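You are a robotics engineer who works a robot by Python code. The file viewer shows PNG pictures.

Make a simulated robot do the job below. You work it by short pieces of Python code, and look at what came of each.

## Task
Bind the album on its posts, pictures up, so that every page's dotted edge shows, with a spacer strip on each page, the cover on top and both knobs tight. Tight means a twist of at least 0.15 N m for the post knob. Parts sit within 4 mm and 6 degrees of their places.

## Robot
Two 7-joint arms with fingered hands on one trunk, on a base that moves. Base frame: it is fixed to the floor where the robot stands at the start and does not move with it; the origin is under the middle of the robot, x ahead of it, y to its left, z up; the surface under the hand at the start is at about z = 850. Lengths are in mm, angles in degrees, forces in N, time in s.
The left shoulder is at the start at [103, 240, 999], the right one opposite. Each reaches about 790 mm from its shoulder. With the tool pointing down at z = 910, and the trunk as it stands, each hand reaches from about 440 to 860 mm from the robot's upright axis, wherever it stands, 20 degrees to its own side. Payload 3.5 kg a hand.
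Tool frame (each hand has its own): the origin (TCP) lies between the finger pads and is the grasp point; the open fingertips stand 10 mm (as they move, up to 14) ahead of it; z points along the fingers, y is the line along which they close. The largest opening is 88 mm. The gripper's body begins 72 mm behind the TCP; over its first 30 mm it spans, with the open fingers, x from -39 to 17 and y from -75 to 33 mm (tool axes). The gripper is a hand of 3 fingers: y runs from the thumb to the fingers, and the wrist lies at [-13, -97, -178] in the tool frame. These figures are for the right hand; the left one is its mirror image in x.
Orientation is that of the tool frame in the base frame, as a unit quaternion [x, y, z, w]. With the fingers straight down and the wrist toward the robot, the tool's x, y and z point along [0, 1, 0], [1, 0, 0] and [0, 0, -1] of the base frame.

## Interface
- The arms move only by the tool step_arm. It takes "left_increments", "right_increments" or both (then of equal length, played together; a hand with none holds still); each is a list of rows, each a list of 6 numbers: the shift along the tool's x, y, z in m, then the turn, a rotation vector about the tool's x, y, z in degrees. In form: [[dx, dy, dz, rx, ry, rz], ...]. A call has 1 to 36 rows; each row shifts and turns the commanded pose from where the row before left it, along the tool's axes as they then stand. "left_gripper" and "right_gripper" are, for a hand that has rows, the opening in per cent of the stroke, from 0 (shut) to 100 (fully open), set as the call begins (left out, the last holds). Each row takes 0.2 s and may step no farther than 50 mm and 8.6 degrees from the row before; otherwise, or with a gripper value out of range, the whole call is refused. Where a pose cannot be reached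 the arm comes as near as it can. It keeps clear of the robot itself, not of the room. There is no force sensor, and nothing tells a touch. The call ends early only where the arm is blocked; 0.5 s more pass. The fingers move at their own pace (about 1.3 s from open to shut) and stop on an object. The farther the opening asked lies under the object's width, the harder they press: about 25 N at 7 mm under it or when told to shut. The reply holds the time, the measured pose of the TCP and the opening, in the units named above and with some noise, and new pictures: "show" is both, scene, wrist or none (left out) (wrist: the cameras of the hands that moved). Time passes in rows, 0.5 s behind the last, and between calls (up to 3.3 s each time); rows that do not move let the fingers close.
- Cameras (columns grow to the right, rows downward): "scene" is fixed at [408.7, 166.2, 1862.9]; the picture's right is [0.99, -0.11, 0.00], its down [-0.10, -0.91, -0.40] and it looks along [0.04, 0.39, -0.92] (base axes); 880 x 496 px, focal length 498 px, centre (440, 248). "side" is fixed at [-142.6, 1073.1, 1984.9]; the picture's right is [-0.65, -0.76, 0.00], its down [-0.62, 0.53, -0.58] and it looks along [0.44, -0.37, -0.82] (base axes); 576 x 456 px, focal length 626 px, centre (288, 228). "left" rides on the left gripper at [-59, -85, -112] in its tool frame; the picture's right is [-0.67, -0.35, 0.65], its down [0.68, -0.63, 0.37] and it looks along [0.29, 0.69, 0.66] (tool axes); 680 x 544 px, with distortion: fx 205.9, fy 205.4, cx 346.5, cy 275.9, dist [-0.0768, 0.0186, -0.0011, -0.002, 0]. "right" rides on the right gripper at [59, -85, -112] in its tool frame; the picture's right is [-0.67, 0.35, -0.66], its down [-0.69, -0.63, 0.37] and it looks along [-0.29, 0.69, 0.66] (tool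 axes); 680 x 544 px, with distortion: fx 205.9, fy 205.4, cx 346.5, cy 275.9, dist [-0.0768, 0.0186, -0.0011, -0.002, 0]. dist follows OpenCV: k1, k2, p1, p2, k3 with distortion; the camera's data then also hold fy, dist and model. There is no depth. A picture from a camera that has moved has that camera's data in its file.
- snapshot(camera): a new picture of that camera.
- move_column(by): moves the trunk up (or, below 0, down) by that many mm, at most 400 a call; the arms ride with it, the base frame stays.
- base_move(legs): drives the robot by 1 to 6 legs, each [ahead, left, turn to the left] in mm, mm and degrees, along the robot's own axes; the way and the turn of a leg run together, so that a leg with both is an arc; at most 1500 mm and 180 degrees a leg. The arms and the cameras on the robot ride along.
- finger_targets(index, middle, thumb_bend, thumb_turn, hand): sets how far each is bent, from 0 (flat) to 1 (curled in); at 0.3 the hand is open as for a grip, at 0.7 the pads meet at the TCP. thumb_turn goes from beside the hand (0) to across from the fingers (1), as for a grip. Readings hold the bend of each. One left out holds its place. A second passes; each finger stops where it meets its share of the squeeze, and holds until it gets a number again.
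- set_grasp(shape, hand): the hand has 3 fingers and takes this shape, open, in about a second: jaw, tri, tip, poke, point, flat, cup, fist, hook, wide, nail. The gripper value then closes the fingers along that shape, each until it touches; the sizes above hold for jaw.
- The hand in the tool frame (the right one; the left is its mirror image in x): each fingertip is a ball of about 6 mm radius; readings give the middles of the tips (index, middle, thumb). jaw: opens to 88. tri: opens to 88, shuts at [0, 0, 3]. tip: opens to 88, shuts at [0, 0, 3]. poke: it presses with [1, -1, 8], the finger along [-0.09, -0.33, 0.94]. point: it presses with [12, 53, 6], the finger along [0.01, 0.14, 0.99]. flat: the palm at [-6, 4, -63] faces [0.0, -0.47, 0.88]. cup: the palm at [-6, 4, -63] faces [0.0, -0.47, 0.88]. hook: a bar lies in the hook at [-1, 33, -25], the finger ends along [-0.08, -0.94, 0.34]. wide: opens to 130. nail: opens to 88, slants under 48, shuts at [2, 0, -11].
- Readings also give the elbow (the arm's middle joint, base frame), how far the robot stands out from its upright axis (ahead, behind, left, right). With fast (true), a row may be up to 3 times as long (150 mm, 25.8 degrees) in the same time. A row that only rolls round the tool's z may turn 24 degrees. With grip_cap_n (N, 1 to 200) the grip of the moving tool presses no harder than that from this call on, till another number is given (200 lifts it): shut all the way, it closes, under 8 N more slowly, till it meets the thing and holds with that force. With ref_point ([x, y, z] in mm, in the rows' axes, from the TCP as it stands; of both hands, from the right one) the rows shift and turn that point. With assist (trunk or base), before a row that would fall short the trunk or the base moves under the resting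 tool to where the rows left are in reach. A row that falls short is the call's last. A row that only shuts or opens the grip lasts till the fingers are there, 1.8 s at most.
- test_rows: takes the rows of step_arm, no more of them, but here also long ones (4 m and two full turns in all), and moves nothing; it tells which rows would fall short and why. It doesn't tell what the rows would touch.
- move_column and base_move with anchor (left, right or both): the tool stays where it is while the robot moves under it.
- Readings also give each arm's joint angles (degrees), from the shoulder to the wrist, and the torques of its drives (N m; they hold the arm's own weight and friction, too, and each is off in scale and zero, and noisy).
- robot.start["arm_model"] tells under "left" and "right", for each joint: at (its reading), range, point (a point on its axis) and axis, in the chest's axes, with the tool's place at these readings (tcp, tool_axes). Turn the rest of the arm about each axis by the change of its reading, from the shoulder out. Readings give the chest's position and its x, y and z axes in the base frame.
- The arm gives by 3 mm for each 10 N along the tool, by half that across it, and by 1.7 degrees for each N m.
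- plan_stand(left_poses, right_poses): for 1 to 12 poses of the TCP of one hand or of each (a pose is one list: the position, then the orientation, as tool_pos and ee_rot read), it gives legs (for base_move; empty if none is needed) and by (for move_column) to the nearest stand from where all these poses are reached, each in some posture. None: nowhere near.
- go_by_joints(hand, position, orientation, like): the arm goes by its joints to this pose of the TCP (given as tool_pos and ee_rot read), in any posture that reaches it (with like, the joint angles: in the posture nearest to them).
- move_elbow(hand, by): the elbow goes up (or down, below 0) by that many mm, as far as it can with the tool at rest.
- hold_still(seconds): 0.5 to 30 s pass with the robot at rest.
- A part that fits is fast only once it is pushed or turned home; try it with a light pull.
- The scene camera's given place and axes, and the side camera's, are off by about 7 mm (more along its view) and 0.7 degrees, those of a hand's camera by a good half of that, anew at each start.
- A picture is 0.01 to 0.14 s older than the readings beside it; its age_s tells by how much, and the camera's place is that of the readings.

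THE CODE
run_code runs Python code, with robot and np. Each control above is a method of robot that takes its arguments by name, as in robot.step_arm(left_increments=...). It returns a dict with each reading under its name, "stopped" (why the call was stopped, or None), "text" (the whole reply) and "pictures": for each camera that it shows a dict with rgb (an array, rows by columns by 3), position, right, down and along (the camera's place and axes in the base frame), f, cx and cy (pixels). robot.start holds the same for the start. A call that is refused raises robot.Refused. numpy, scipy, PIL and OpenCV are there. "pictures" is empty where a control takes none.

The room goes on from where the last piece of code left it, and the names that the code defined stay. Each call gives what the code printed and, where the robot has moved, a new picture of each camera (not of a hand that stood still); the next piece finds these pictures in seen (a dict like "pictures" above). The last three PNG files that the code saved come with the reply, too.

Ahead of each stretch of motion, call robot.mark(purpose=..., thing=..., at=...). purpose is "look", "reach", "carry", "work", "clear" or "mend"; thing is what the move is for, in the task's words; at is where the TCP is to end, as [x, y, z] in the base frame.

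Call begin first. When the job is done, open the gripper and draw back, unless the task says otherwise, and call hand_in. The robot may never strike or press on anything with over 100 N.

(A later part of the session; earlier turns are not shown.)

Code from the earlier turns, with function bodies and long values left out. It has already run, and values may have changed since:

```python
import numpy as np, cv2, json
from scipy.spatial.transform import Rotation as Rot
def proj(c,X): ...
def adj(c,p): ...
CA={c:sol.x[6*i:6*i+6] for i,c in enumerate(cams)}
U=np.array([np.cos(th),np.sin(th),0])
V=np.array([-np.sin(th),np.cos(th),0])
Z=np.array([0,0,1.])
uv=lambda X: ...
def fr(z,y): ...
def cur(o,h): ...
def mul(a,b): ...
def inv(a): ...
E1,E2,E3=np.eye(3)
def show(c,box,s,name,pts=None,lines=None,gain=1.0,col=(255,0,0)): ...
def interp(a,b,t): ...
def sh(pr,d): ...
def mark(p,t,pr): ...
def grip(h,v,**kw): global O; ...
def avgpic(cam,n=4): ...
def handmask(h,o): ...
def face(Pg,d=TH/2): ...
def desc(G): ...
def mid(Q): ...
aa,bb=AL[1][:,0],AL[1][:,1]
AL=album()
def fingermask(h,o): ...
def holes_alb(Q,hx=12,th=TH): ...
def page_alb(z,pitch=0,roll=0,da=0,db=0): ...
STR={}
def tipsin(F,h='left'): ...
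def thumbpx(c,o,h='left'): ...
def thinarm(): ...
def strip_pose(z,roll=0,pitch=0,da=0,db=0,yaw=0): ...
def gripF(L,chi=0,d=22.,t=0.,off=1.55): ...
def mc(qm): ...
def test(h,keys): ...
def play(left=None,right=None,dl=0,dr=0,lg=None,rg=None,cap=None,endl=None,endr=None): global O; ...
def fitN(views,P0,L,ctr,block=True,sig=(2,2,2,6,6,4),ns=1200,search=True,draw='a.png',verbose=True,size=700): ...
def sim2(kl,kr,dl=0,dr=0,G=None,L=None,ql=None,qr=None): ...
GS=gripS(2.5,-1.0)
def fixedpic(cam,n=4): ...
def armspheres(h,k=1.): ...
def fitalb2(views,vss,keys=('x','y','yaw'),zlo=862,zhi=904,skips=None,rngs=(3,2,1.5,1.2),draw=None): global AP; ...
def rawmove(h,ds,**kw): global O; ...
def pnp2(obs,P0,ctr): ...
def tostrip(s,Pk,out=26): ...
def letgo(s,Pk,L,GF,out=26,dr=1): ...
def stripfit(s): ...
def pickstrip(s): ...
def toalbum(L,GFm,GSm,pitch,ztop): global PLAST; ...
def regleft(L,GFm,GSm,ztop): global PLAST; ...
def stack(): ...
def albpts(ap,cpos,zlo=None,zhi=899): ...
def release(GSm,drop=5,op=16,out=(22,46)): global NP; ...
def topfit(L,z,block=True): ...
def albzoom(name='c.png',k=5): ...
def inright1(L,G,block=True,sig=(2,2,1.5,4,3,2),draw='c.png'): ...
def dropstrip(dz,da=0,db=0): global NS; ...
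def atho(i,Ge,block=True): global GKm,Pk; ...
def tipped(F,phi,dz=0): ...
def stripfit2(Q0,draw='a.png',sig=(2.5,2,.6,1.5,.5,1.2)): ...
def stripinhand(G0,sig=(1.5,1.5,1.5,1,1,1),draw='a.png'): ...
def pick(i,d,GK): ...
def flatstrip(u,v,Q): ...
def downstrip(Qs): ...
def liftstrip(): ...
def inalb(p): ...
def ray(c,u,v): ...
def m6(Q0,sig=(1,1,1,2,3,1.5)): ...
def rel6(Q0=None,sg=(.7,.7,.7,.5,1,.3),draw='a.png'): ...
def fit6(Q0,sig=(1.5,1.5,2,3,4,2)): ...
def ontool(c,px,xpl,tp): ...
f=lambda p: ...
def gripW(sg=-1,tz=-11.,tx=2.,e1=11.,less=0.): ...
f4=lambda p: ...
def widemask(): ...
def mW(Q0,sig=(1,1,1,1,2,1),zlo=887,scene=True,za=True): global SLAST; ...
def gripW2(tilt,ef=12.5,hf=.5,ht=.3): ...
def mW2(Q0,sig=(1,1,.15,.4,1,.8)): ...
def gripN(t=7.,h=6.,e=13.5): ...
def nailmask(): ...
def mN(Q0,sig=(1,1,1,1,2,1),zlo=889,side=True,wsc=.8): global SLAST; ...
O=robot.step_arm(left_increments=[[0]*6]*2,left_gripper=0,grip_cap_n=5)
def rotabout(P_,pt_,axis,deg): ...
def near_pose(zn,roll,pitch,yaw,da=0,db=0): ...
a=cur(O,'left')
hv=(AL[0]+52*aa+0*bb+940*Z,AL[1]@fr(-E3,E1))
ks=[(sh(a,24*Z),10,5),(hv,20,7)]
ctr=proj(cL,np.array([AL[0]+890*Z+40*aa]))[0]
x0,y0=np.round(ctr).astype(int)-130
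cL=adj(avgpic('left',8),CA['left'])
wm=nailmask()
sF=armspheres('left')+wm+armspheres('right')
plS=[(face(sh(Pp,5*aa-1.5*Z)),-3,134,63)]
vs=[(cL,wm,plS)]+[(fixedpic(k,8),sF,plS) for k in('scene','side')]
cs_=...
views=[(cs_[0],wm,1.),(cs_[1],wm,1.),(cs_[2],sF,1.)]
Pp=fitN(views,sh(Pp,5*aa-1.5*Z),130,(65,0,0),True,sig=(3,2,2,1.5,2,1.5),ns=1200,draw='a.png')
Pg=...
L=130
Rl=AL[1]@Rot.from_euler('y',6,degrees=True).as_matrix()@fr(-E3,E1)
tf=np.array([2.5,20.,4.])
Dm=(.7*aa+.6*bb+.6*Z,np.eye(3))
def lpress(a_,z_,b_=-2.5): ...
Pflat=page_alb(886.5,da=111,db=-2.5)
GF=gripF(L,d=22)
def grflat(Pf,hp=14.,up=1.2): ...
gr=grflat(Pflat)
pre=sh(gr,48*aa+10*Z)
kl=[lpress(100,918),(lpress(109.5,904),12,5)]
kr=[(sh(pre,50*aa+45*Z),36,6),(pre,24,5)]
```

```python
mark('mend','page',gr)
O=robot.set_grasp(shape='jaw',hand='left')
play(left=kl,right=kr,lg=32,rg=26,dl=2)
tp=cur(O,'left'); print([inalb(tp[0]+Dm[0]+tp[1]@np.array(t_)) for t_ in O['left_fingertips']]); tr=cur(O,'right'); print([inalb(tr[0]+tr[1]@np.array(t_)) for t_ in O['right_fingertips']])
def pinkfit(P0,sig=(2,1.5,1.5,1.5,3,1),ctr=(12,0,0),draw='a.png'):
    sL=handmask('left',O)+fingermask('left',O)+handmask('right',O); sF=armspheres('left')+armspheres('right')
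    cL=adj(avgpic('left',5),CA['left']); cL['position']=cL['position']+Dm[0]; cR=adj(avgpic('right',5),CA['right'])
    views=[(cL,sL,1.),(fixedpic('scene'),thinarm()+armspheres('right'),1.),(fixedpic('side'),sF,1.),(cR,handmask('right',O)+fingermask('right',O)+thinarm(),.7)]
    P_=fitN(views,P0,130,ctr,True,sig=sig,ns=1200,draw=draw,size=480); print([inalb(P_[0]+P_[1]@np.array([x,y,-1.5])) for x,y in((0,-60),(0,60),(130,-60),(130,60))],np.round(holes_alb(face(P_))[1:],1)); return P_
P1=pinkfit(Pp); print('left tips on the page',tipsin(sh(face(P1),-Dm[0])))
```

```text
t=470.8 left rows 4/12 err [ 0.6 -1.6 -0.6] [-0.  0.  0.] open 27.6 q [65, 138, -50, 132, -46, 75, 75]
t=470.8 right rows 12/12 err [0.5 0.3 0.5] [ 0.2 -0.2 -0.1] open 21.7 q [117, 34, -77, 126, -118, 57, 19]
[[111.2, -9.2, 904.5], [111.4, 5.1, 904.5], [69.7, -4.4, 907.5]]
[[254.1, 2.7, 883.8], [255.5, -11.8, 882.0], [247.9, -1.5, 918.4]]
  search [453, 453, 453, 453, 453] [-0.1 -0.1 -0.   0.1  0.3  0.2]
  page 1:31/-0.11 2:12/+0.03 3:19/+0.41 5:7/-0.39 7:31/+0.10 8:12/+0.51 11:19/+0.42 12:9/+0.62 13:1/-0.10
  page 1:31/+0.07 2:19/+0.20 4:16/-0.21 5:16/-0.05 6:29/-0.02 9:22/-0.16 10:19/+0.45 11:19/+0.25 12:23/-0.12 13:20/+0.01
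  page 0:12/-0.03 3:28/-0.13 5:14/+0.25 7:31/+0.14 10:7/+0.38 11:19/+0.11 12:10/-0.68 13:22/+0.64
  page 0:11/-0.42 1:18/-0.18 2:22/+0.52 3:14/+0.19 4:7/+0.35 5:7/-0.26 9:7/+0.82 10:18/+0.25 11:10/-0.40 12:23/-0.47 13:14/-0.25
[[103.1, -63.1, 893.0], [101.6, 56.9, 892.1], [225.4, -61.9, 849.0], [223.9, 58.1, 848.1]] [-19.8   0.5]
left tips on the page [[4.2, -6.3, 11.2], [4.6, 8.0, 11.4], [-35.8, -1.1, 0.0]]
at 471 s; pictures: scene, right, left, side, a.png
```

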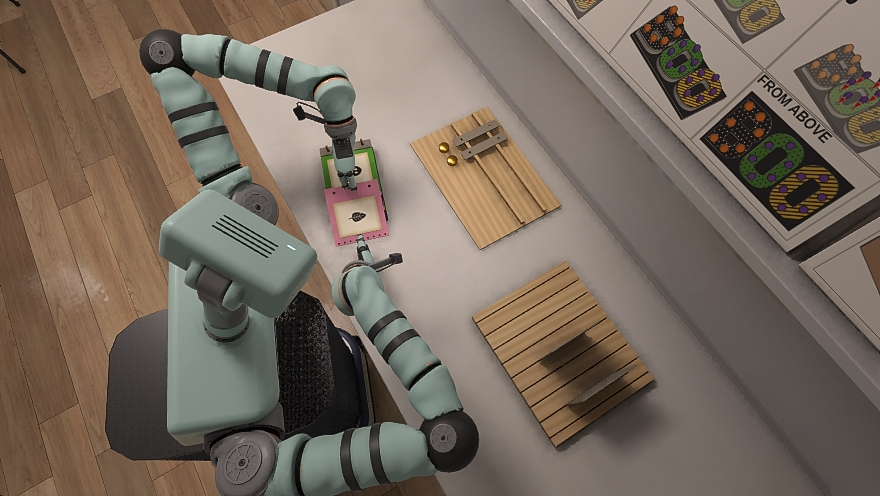

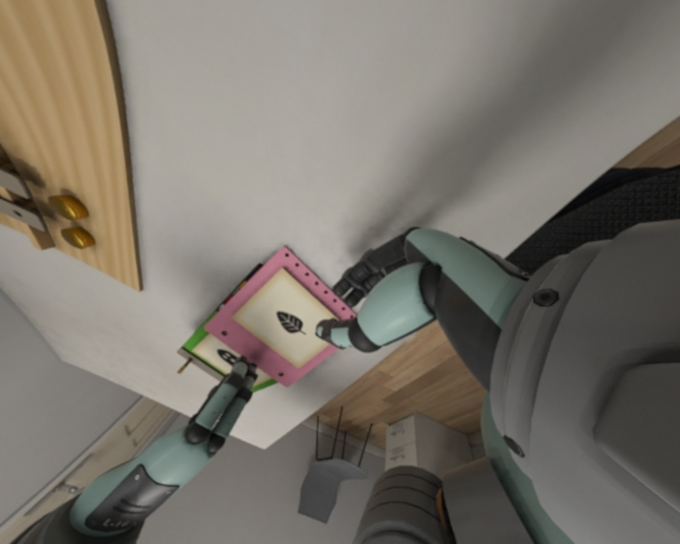

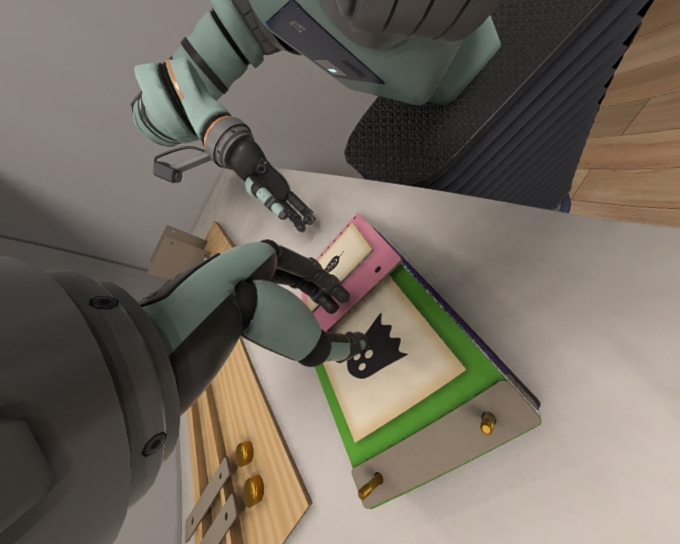

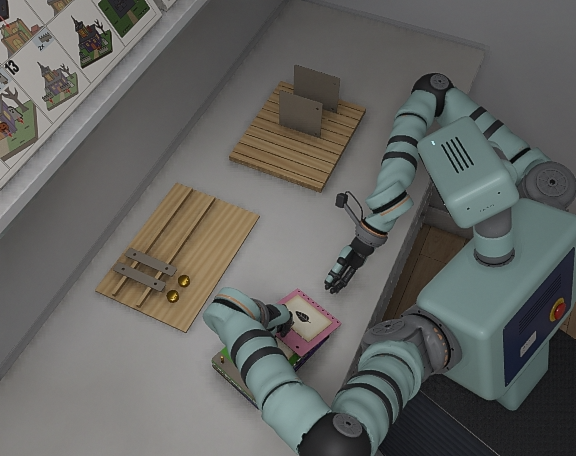

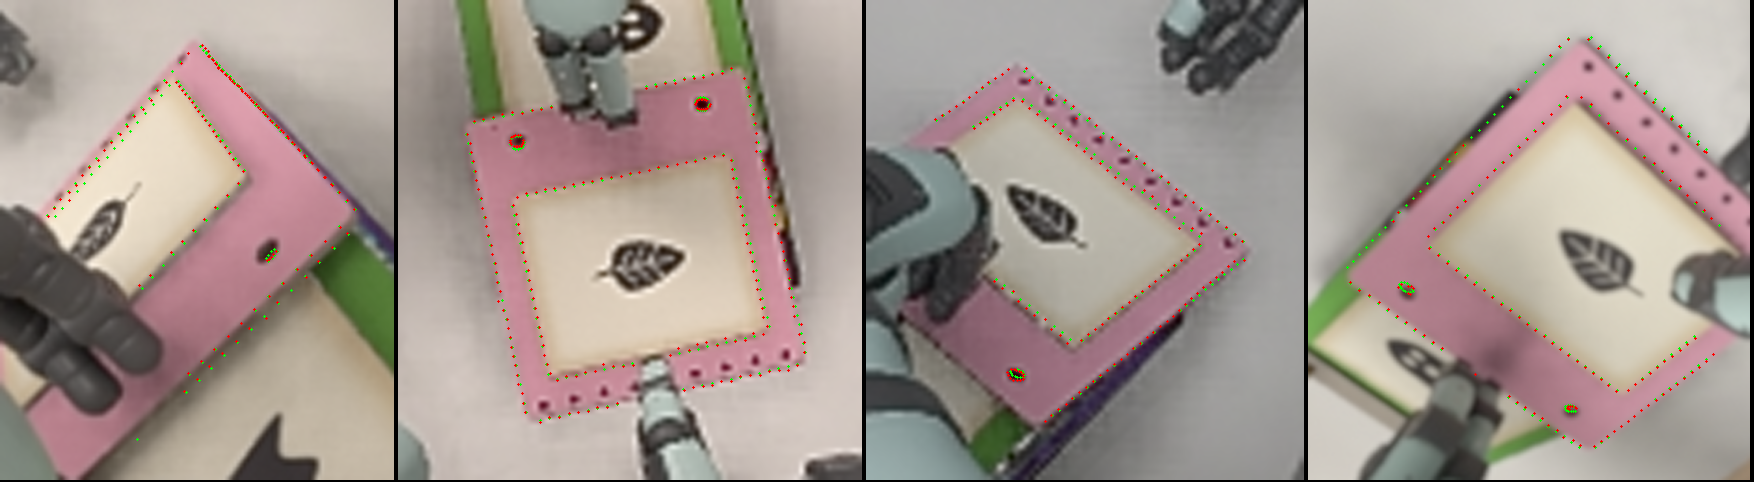

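```python
rawmove('left',[-1.0*aa-2.8*Z,-.8*aa-2.2*Z,-1.6*aa-1.3*Z,-1.6*aa-1.2*Z,-1.6*aa-1.0*Z,-.8*aa-.3*Z])
tp=cur(O,'left'); print([inalb(tp[0]+Dm[0]+tp[1]@np.array(t_)) for t_ in O['left_fingertips']],O['left_fingertips'])
P1=pinkfit(page_alb(887,pitch=-3,da=111,db=-2.5),sig=(3,1.5,1.5,1.5,6,1.5)); print('left tips on the page',tipsin(sh(face(P1),-Dm[0])))
```

```text
t=472.3 None moved [-7.4 -1.  -8.7]
[[103.8, -10.2, 895.9], [104.1, 4.1, 895.9], [62.3, -5.4, 898.8]] [[-5.2, 20.2, 2.9], [9.1, 20.4, 2.9], [-0.5, -21.4, 4.2]]
  search [477, 476, 476, 476, 476] [-0.4 -0.7 -0.9 -0.8 -3.5  0.4]
  page 1:31/-0.11 2:8/+0.03 3:19/-0.11 5:6/+0.47 7:31/+0.03 8:4/+0.20 11:19/+0.16 12:9/+0.80 13:15/+0.71
  page 0:29/-0.10 1:31/+0.10 2:19/+0.31 4:14/+0.12 5:16/+0.16 9:25/+0.18 10:19/+0.36 11:19/+0.39 12:23/+0.49 13:23/+0.20
  page 0:18/+0.21 3:28/+0.54 5:16/-0.10 7:31/+0.16 10:14/+0.61 11:19/+0.11 12:10/+0.27 13:22/+0.85
  page 0:7/-0.09 1:28/-0.39 2:22/+0.09 3:15/-0.22 4:6/-0.19 5:2/-0.04 9:16/-0.20 10:15/+0.26 11:17/-0.10 12:23/+0.19 13:13/+0.43
[[98.9, -63.0, 886.5], [98.5, 57.0, 885.7], [228.9, -62.6, 887.0], [228.5, 57.4, 886.2]] [0.2 0.4]
left tips on the page [[5.1, -7.3, 6.7], [5.4, 7.0, 6.8], [-36.3, -2.4, 9.8]]
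at 472 s; pictures: scene, left, side, a.png
```

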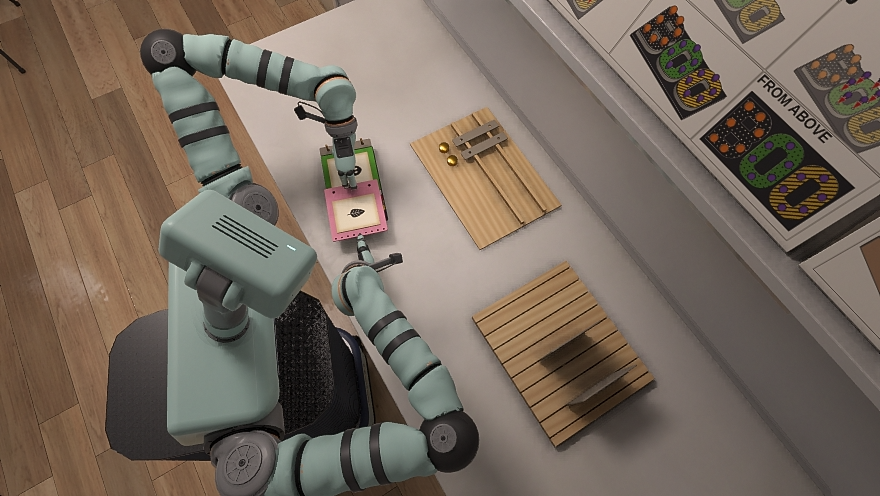

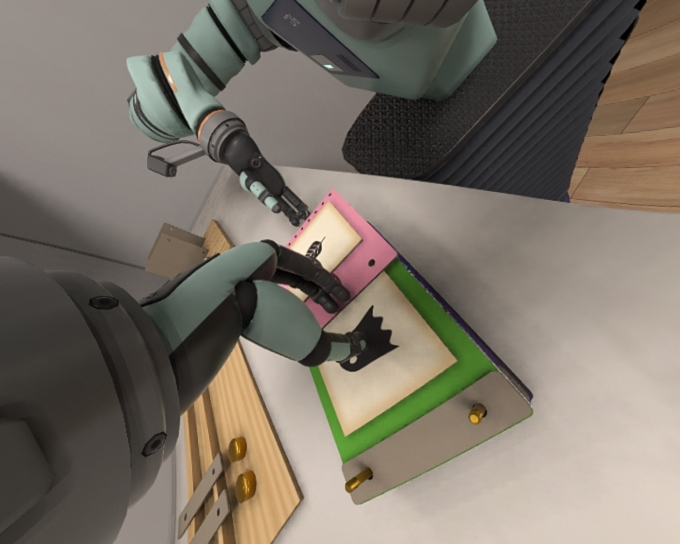

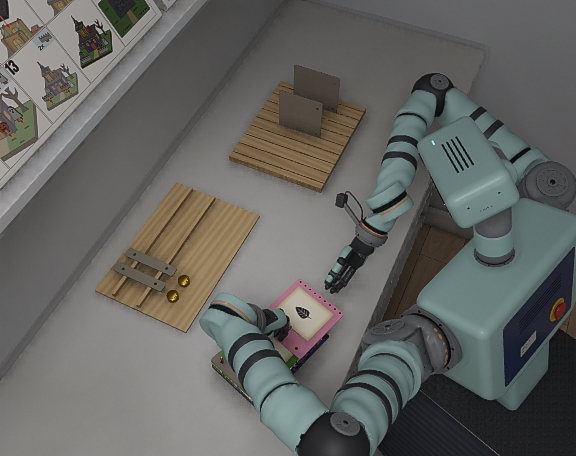

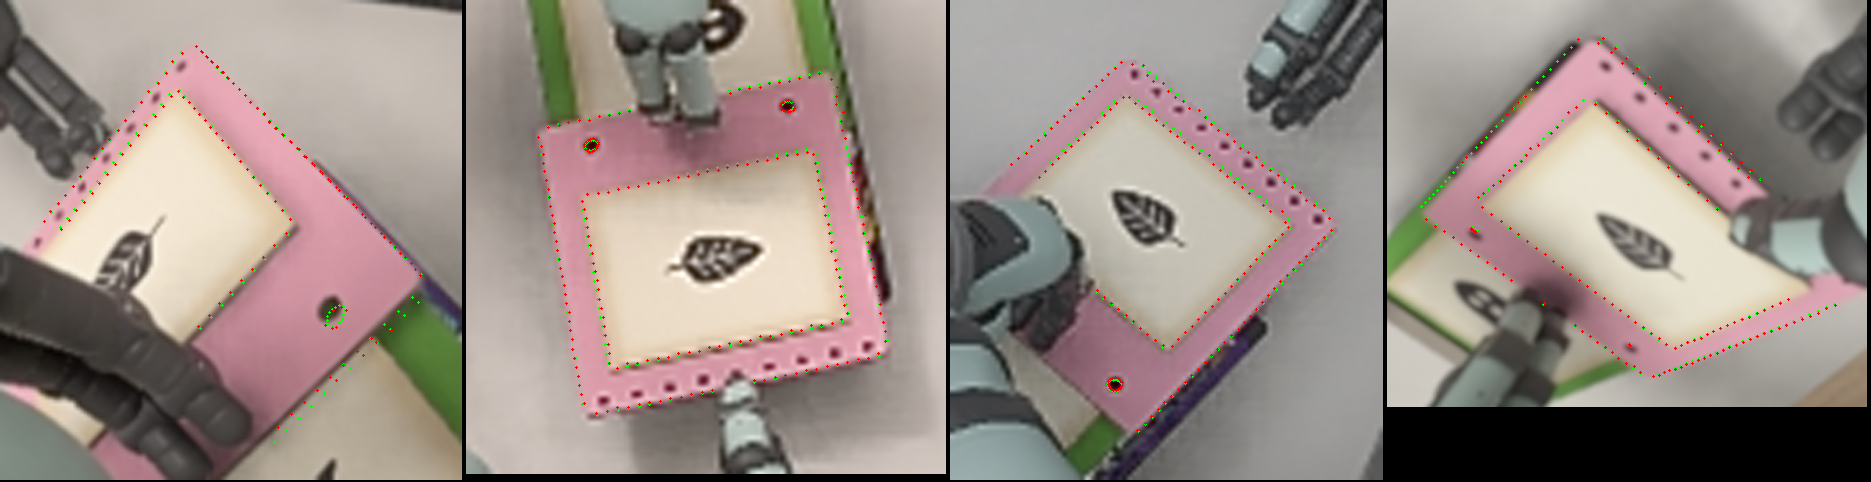

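```python
gr=grflat(page_alb(886.6,da=110.7,db=-2.8),14.,.8); print(inalb(gr[0]))
ks=[(sh(gr,30*aa+2*Z),14,5),(gr,13,5)]
if test('right',ks): play(right=ks)
tr=cur(O,'right'); print([inalb(tr[0]+tr[1]@np.array(t_)) for t_ in O['right_fingertips']],O['right_fingertips'])
P1=pinkfit(P1,sig=(1,1,1,1,2,1)); print('right tips',tipsin(P1,'right'))
```

```text
[206.7, -2.8, 890.4]
right every row is in reach
t=473.9 right rows 5/5 err [-0.6  0.8  0.7] [-0.4  0.2  0.1] open 21.7 q [118, 24, -78, 117, -119, 58, 19]
[[205.8, 1.2, 873.6], [207.1, -13.3, 871.9], [199.3, -2.8, 908.1]] [[4.8, 16.9, 4.7], [-9.7, 18.9, 3.8], [0.7, -18.2, 2.4]]
  search [432, 432, 432, 431, 431] [-0.2 -0.  -0.6 -0.9 -0.1  0.7]
  page 1:31/-0.35 2:10/-0.20 3:13/-0.39 5:5/+0.59 7:31/-0.14 8:5/-0.64 11:19/-0.00 12:8/+0.75 13:12/+0.35
  page 0:29/-0.06 1:31/+0.09 2:19/+0.03 4:14/+0.13 5:16/-0.04 9:6/+0.48 10:19/+0.39 11:19/+0.35 12:23/+0.20 13:15/+0.53
  page 0:18/-0.00 3:19/+0.44 5:16/+0.04 7:31/+0.19 10:14/+0.44 11:19/+0.12 12:9/+0.01 13:18/+0.61
  page 0:14/+0.05 1:20/-0.34 2:19/+0.30 3:11/-0.43 4:5/+0.00 5:6/-0.20 9:11/-0.37 10:10/-0.57 11:9/-0.25 12:21/+0.44 13:11/+0.51
[[98.8, -62.6, 886.5], [98.3, 57.4, 884.5], [228.8, -62.1, 887.0], [228.3, 57.9, 885.0]] [0.2 0.9]
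right tips [[107.2, 3.6, -13.8], [108.4, -10.9, -15.7], [100.8, -1.0, 20.7]]
at 474 s; pictures: scene, right, side, a.png
```

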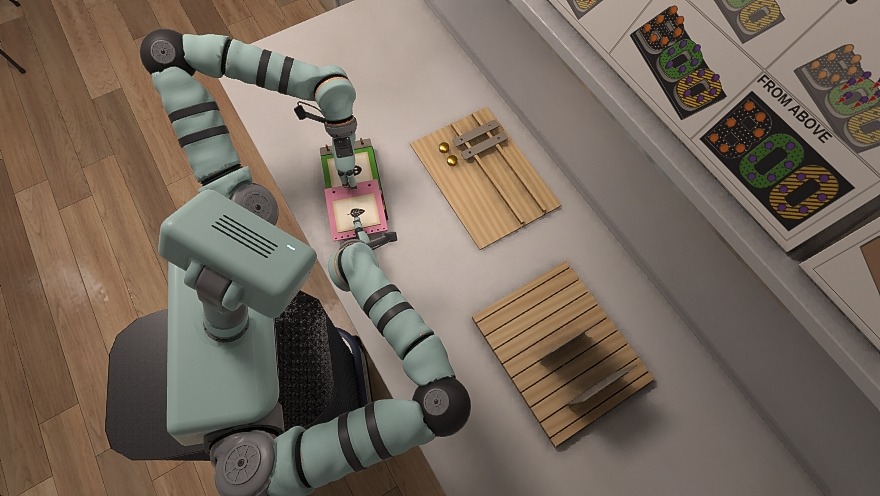

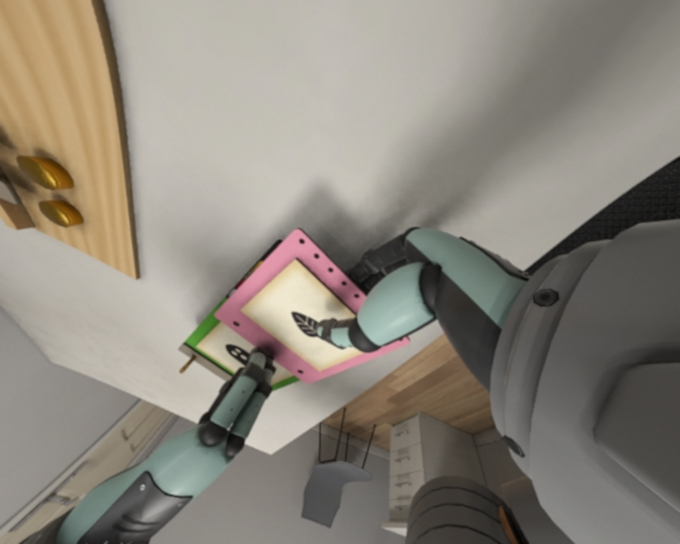

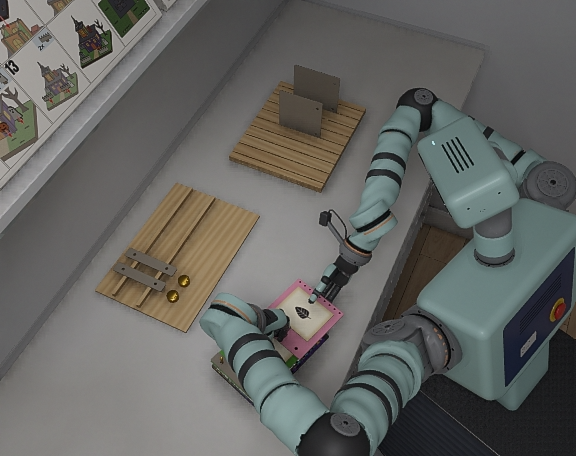

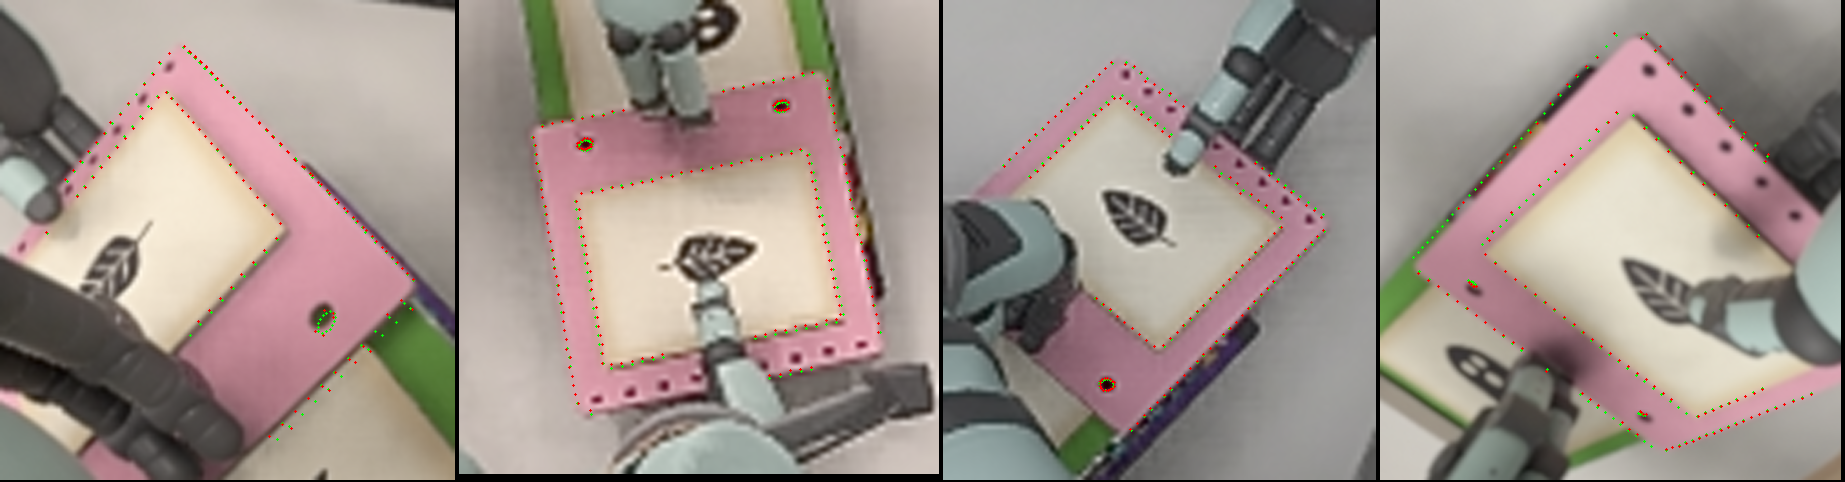

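```python
grip('right',0,grip_cap_n=14); print(O['right_fingertips'])
P1=pinkfit(P1,sig=(1,1,1,2,3,1.5),draw=None); a=cur(O,'left'); r=cur(O,'right'); G0=mul(inv(P1),r); print(desc(G0),tipsin(P1,'right'))
rawmove('left',[3*Z,8*Z,14*Z])
rawmove('right',[4*Z,8*Z-.5*aa,9*Z-1*aa,9*Z-1*aa,6*Z]); print(O['right_fingertips'])
G1=inright1(L,interp(G0,GF,.6),sig=(2,2,1.5,6,7,3))
P2=pinkfit(mul(cur(O,'right'),inv(G1)),sig=(1.5,1.5,1.5,2,3,1.5),ctr=(108,0,0)); print(desc(mul(inv(P2),cur(O,'right'))))
```

```text
t=475.3 None [529.47 463.46 890.2 ] open 1.8 [[4.0, 3.8, 3.0], [-8.6, 5.3, 2.7], [-0.2, -8.0, 1.8]] [0.7, 0.7, 0.68, 1.0]
[[4.0, 3.8, 3.0], [-8.6, 5.3, 2.7], [-0.2, -8.0, 1.8]]
  search [422, 422, 422, 421, 414] [ 0.4 -0.6  0.4 -0.9 -0.6 -0.1]
  page 1:25/-0.48 2:11/-0.12 3:10/-0.55 5:9/+0.14 7:31/-0.31 8:6/+0.45 11:19/-0.32 12:10/+0.02 13:10/-0.12
  page 0:29/-0.16 1:31/+0.15 2:19/+0.11 4:14/+0.10 5:16/+0.04 9:7/+0.80 10:19/+0.35 11:19/+0.40 12:23/+0.13 13:15/+0.74
  page 0:18/-0.20 3:18/+0.27 5:16/+0.11 7:31/+0.34 10:14/+0.27 11:19/+0.26 12:10/-0.15 13:13/+0.59
  page 0:11/+0.50 1:11/+0.46 2:10/+0.26 3:9/-0.09 4:7/+0.01 5:3/+0.41 9:10/-0.04 10:14/+0.33 11:9/+0.57 12:8/+1.00 13:6/+0.84
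[[99.5, -63.3, 887.3], [98.8, 56.7, 885.2], [229.5, -62.4, 887.9], [228.8, 57.5, 885.8]] [0.3 1. ]
pos [106.5   0.1   1.9] z_tool [-0.97  0.01 -0.24] y_tool [ 0.24  0.01 -0.97] [[104.5, 4.2, -2.4], [105.1, -8.4, -4.0], [102.8, -0.2, 9.3]]
t=476.4 None moved [-0.5 -0.1 25.1]
t=478.1 None moved [-3.  -1.3 36.4]
[[1.3, 4.0, 2.9], [-9.0, 4.5, 2.5], [-0.9, -8.8, 2.0]]
  search [122, 122, 122, 122, 122] [ 0.6 -1.1  1.2 -1.8 -1.8  0.8]
  page 0:31/-0.10 1:31/-0.05 2:27/-0.04 3:12/-0.14 10:19/+0.67 11:14/+0.37 12:23/-0.02 13:10/+0.76
 in right pos [106.2   0.9   0.6] z_tool [-1.    0.02 -0.08] y_tool [ 0.08  0.03 -1.  ] [[103.6, 2.4, -3.6], [103.8, -7.9, -4.4], [103.5, -0.2, 9.2]]
  search [412, 412, 412, 412, 412] [ 0.2  1.   0.7 -1.1 -0.2  0.4]
  page 1:30/-0.05 2:13/+0.01 3:13/-0.54 5:7/-0.47 7:31/+0.15 8:2/-0.16 11:19/+0.12 12:10/+0.35 13:11/+0.28
  page 0:29/-0.04 1:31/-0.05 2:20/-0.30 4:14/-0.55 5:14/-0.60 9:7/-0.05 10:19/+0.43 11:19/+0.32 12:23/-0.09 13:15/+0.69
  page 0:18/+0.34 3:14/+0.84 5:16/-0.05 7:31/+0.20 10:13/+0.75 11:19/-0.06 12:10/-0.44 13:12/-0.01
  page 0:16/+0.61 1:31/+0.12 2:25/+0.17 3:12/-0.14 10:16/-0.39 11:15/+0.55 12:23/+0.24 13:9/+0.63
[[99.9, -65.8, 909.5], [98.1, 54.1, 903.7], [227.9, -62.7, 932.3], [226.0, 57.2, 926.4]] [10.1  2.8]
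pos [105.7  -0.2   0. ] z_tool [-1.    0.03 -0.07] y_tool [ 0.07  0.04 -1.  ]
at 478 s; pictures: scene, right, left, side, c.png, a.png
```

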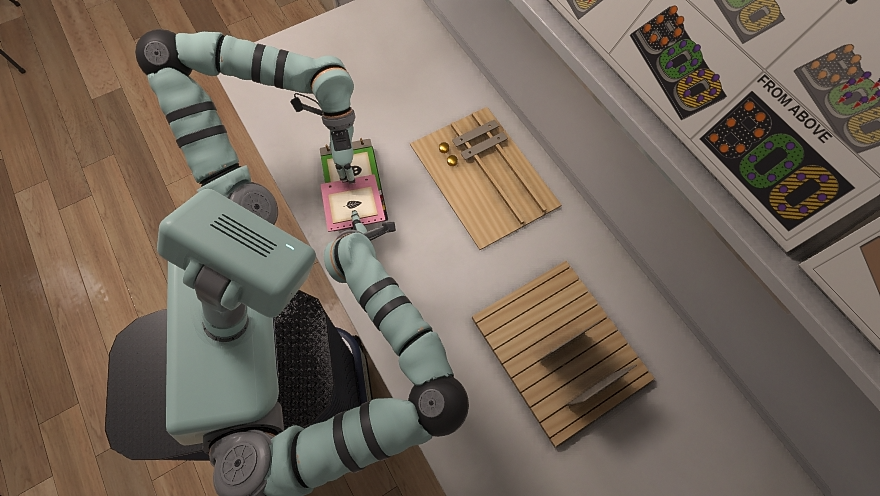

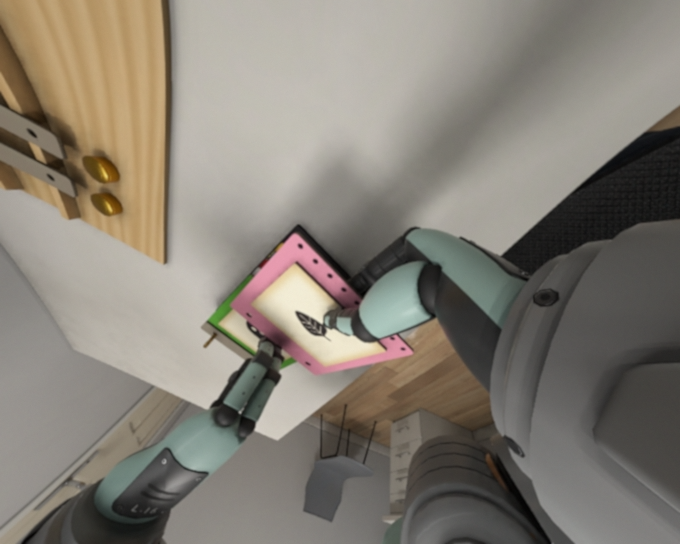

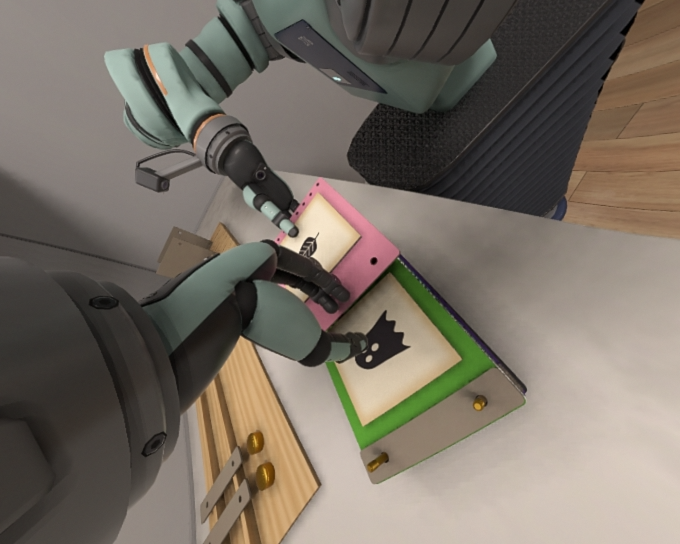

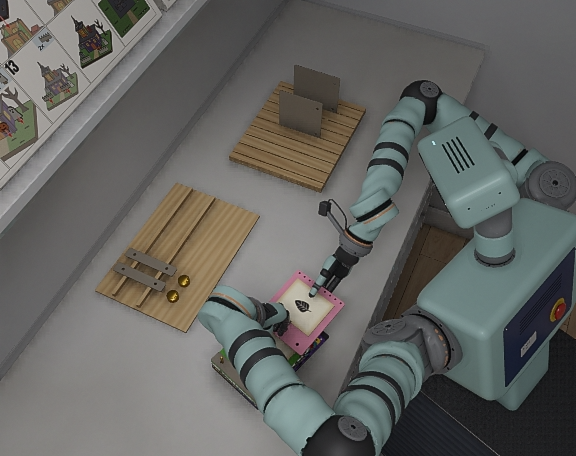

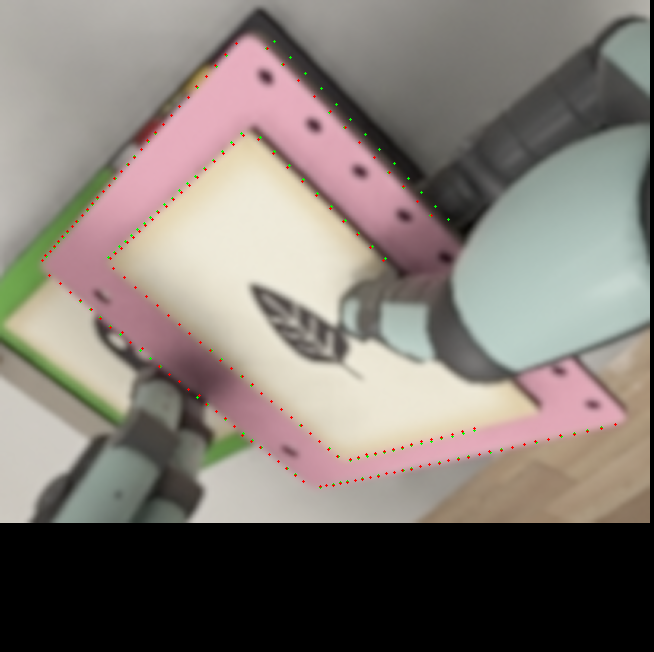

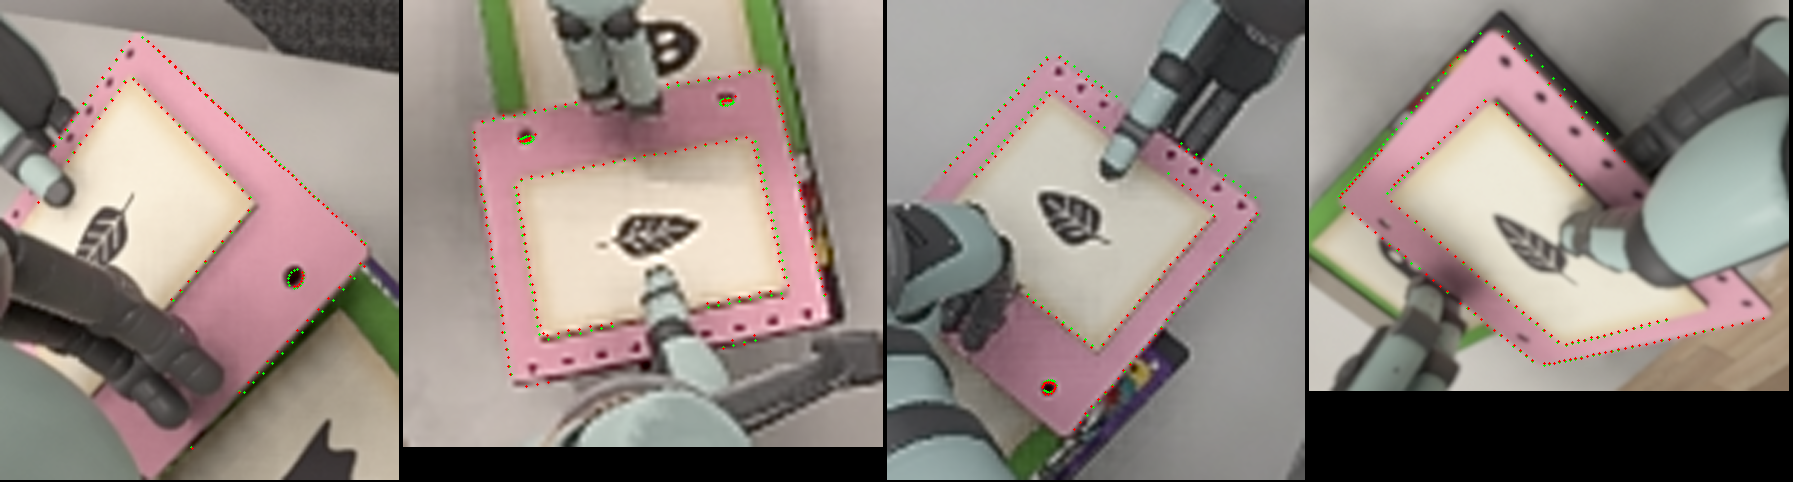

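```python
GFm=interp(G1,mul(inv(P2),cur(O,'right')),.5)
STR[3]=flatstrip(884.5,506.3,STR[3]); s=3; gs=mul(STR[3],GS); a=cur(O,'left'); mark('reach','spacer strip',gs)
ks=[(sh(a,26*Z-6*aa+8*bb),20,6),(sh(gs,70*Z-55*U+20*V),38,6.5),(sh(gs,22*Z),25,6)]
sim2(ks,[cur(O,'right')],0,0,GFm,L)
if test('left',ks+[gs]): play(left=ks)
Qs=stripfit2(STR[s],sig=(1.5,1.5,.8,.4,.4,.7)); print(O['right_fingertips'])
```

```text
gap [11, 19, 34, 39, 42, 63, 94, 91, 77, 65, 57, 50, 45, 43]
err 0 margins 8 29 J4min 51 [86, 68, -42, 51, -104, 108, 77] m49 [121, 25, -75, 114, -113, 59, 16] m30
left every row is in reach
t=481.2 left rows 13/13 err [1.8 2.1 1.2] [-0.2 -0.1 -0.1] open 27.2 q [87, 70, -44, 53, -102, 107, 79]
  search [150, 150, 149, 149, 148] [-0.2 -0.8 -0.7  0.3  0.1  0.4]
  page 1:9/+0.11 2:18/+0.29 3:32/+0.64 5:12/-0.32 7:9/+0.40 8:26/+0.44
  page 0:6/+0.25 2:29/+0.31 5:14/+0.13 7:9/-0.05 9:29/+0.35
  page 3:23/-0.38 5:11/-0.28 7:9/+0.11 8:3/+0.73
 strip [883.1 505.9 870.2] (array([ 0.43, -1.37, -1.03]), array([-0.05,  1.51, -0.14]))
[[3.9, 3.5, 3.4], [-10.6, 4.9, 2.3], [-1.9, -8.6, 2.1]]
at 481 s; pictures: scene, left, side, a.png
```

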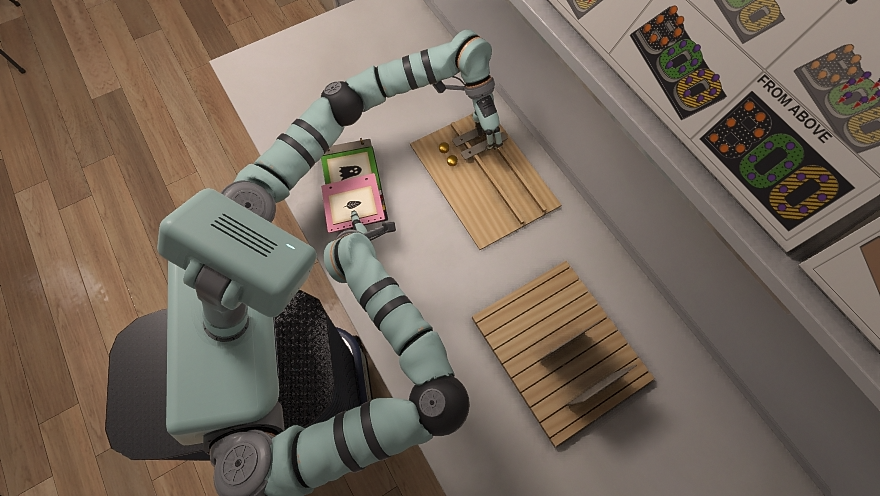

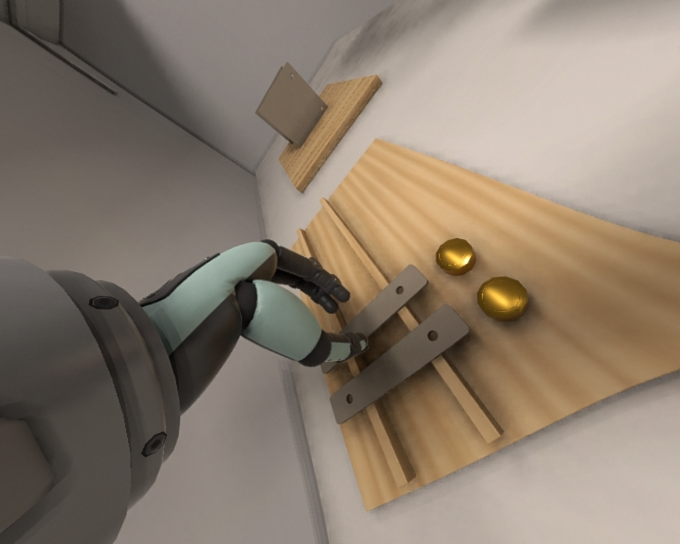

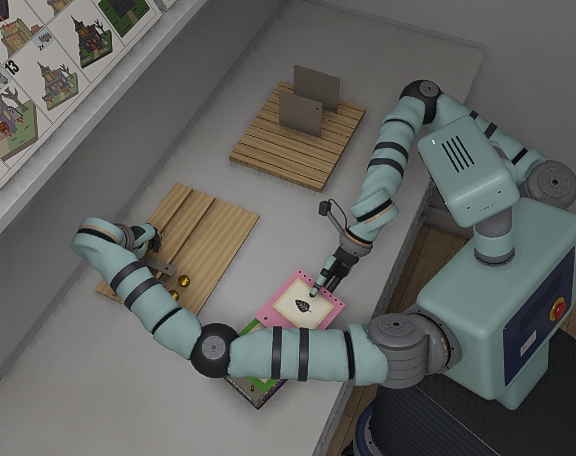

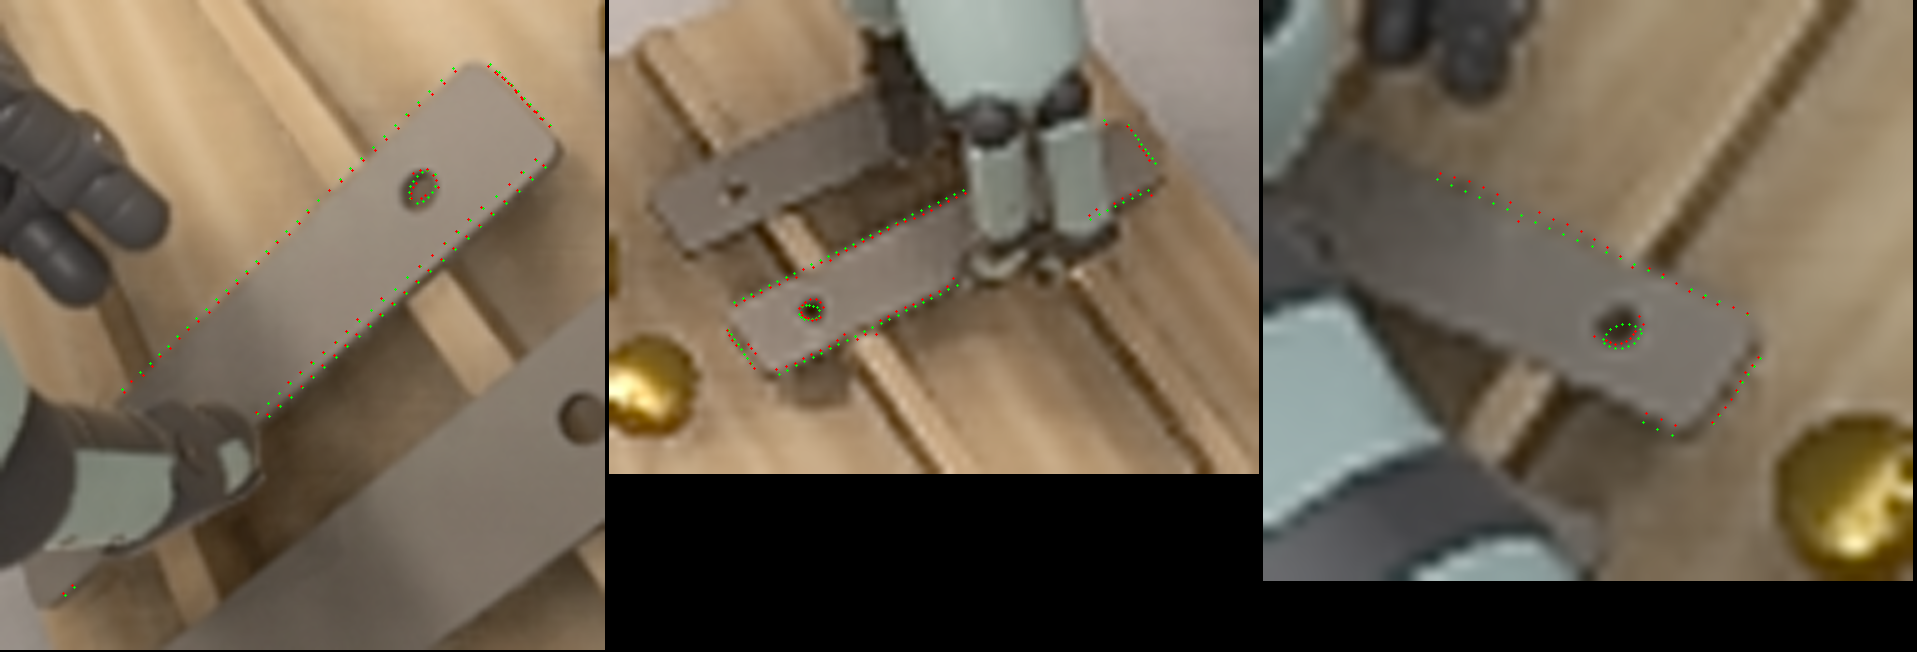

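```python
Qs=flatstrip(883.3,505.9,Qs); gs=downstrip(Qs)
```

```text
t=482.5 left rows 4/4 err [-1.1 -2.  -1.6] [ 0.1 -0.  -0.2] open 27.2 q [83, 70, -42, 56, -101, 103, 81]
[880.05 503.99 870.5 ] [[34.4, -8.2, -4.9], [34.3, 6.1, -3.5], [-7.4, -3.6, -5.2]]
neighbour face below TCP -0.62 (good: 1.5..1.8)
  search [155, 155, 155, 155, 155] [ 0.2  0.9  0.3  0.3 -0.4  0.4]
  page 1:9/-0.35 2:21/-0.18 3:29/-0.08 5:13/+0.00 7:9/+0.13 8:20/+0.07
  page 0:5/+0.73 2:21/+0.27 5:14/+0.20 7:9/+0.58 9:29/+0.27
  page 3:26/+0.18 5:16/+0.19 7:9/+0.67 8:8/+0.56
 strip [884.  505.6 870.8] (array([ 0.28,  0.72, -0.81]), array([-0.13, -0.43, -0.06]))
[[34.1, -8.8, -4.4], [34.0, 5.4, -3.0], [-7.7, -4.3, -4.3]]
at 483 s; pictures: scene, left, side, a.png
```

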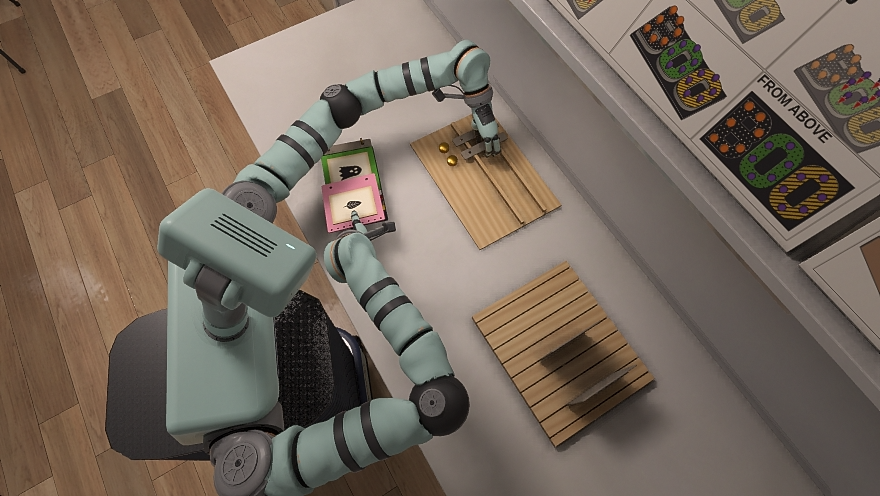

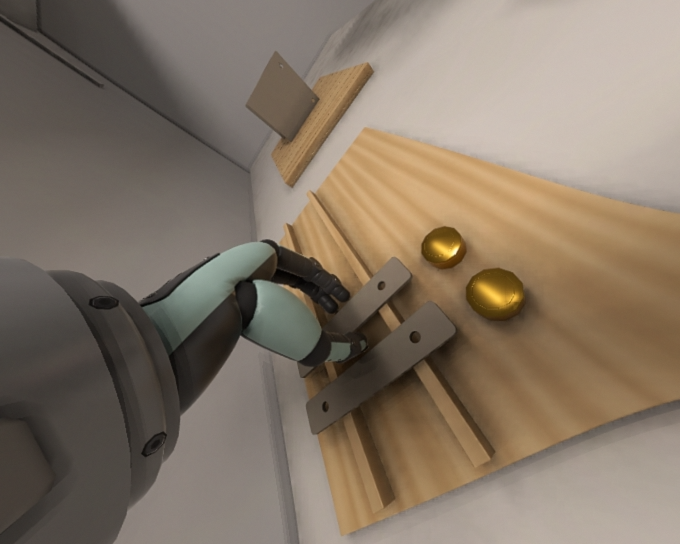

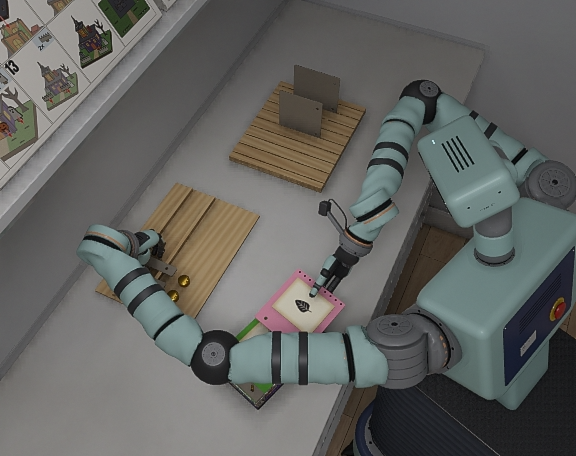

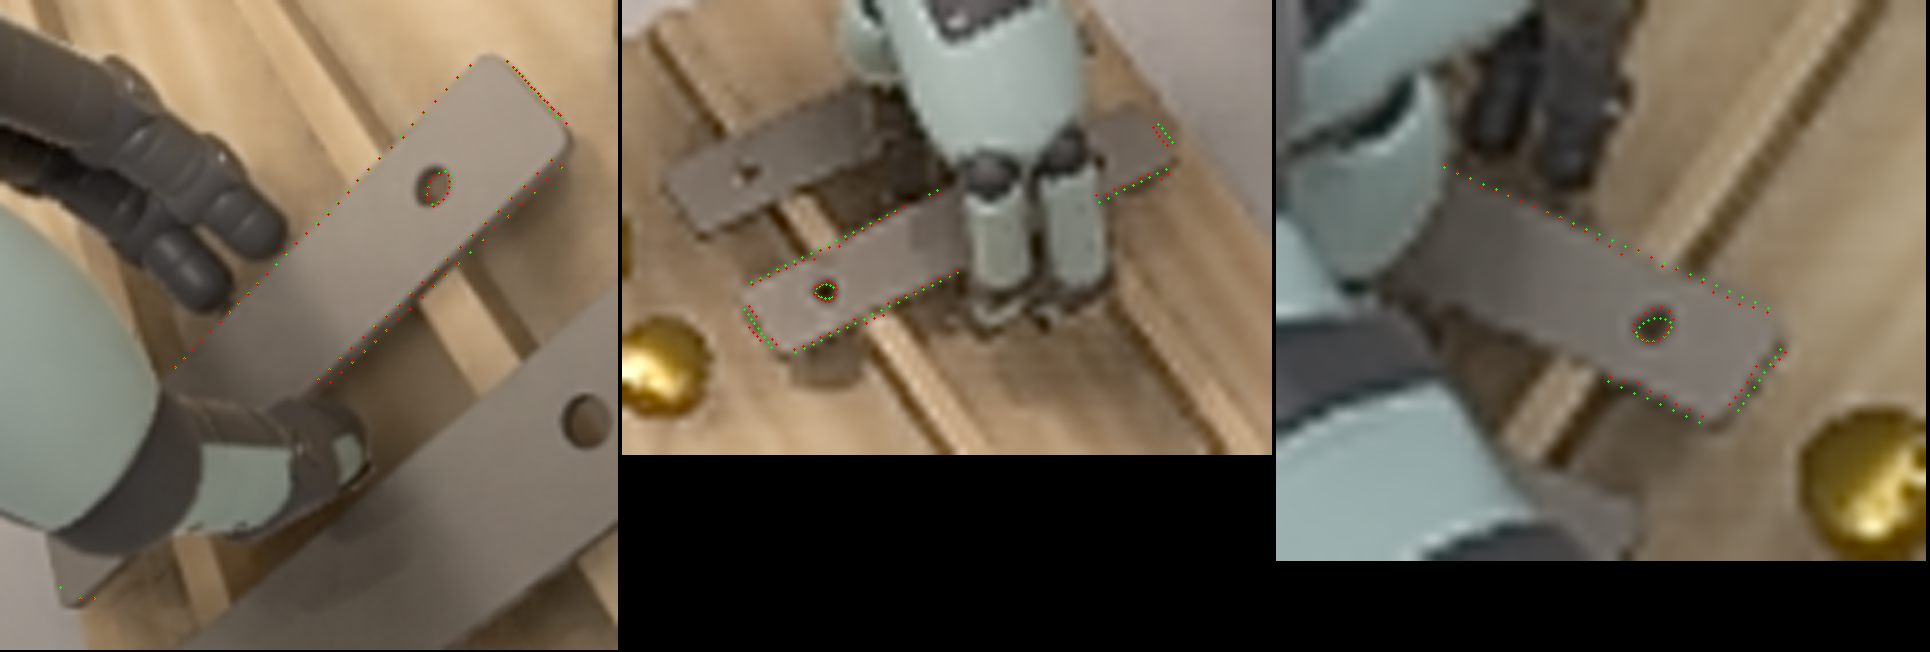

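```python
rawmove('left',[2.0*Z+1.0*V+.8*U]); print(uv(cur(O,'left')[0]),tipsin(Qs))
def nbr(Qn_):
    c=adj(avgpic('left',5),CA['left']); Q=face(fitN([(c,thumbpx(None,O),1.)],mid(Qn_),'strip',(12,0,0),False,sig=(1.5,1.5,1.5,.3,.3,.7),ns=1200,draw=None,verbose=False)); return (cur(O,'left')[0]-Q[0]-12*Q[1][:,0])[2].round(2)
print('neighbour',nbr(STR[2]),'own',nbr(Qs))
```

```text
t=483.0 None moved [-1.4  1.7  4.1]
[882.09 504.81 874.6 ] [[33.5, -6.1, -0.8], [33.5, 8.1, 0.6], [-8.3, -1.6, -1.1]]
neighbour 4.02 own 9.47
at 483 s; pictures: scene, side
```

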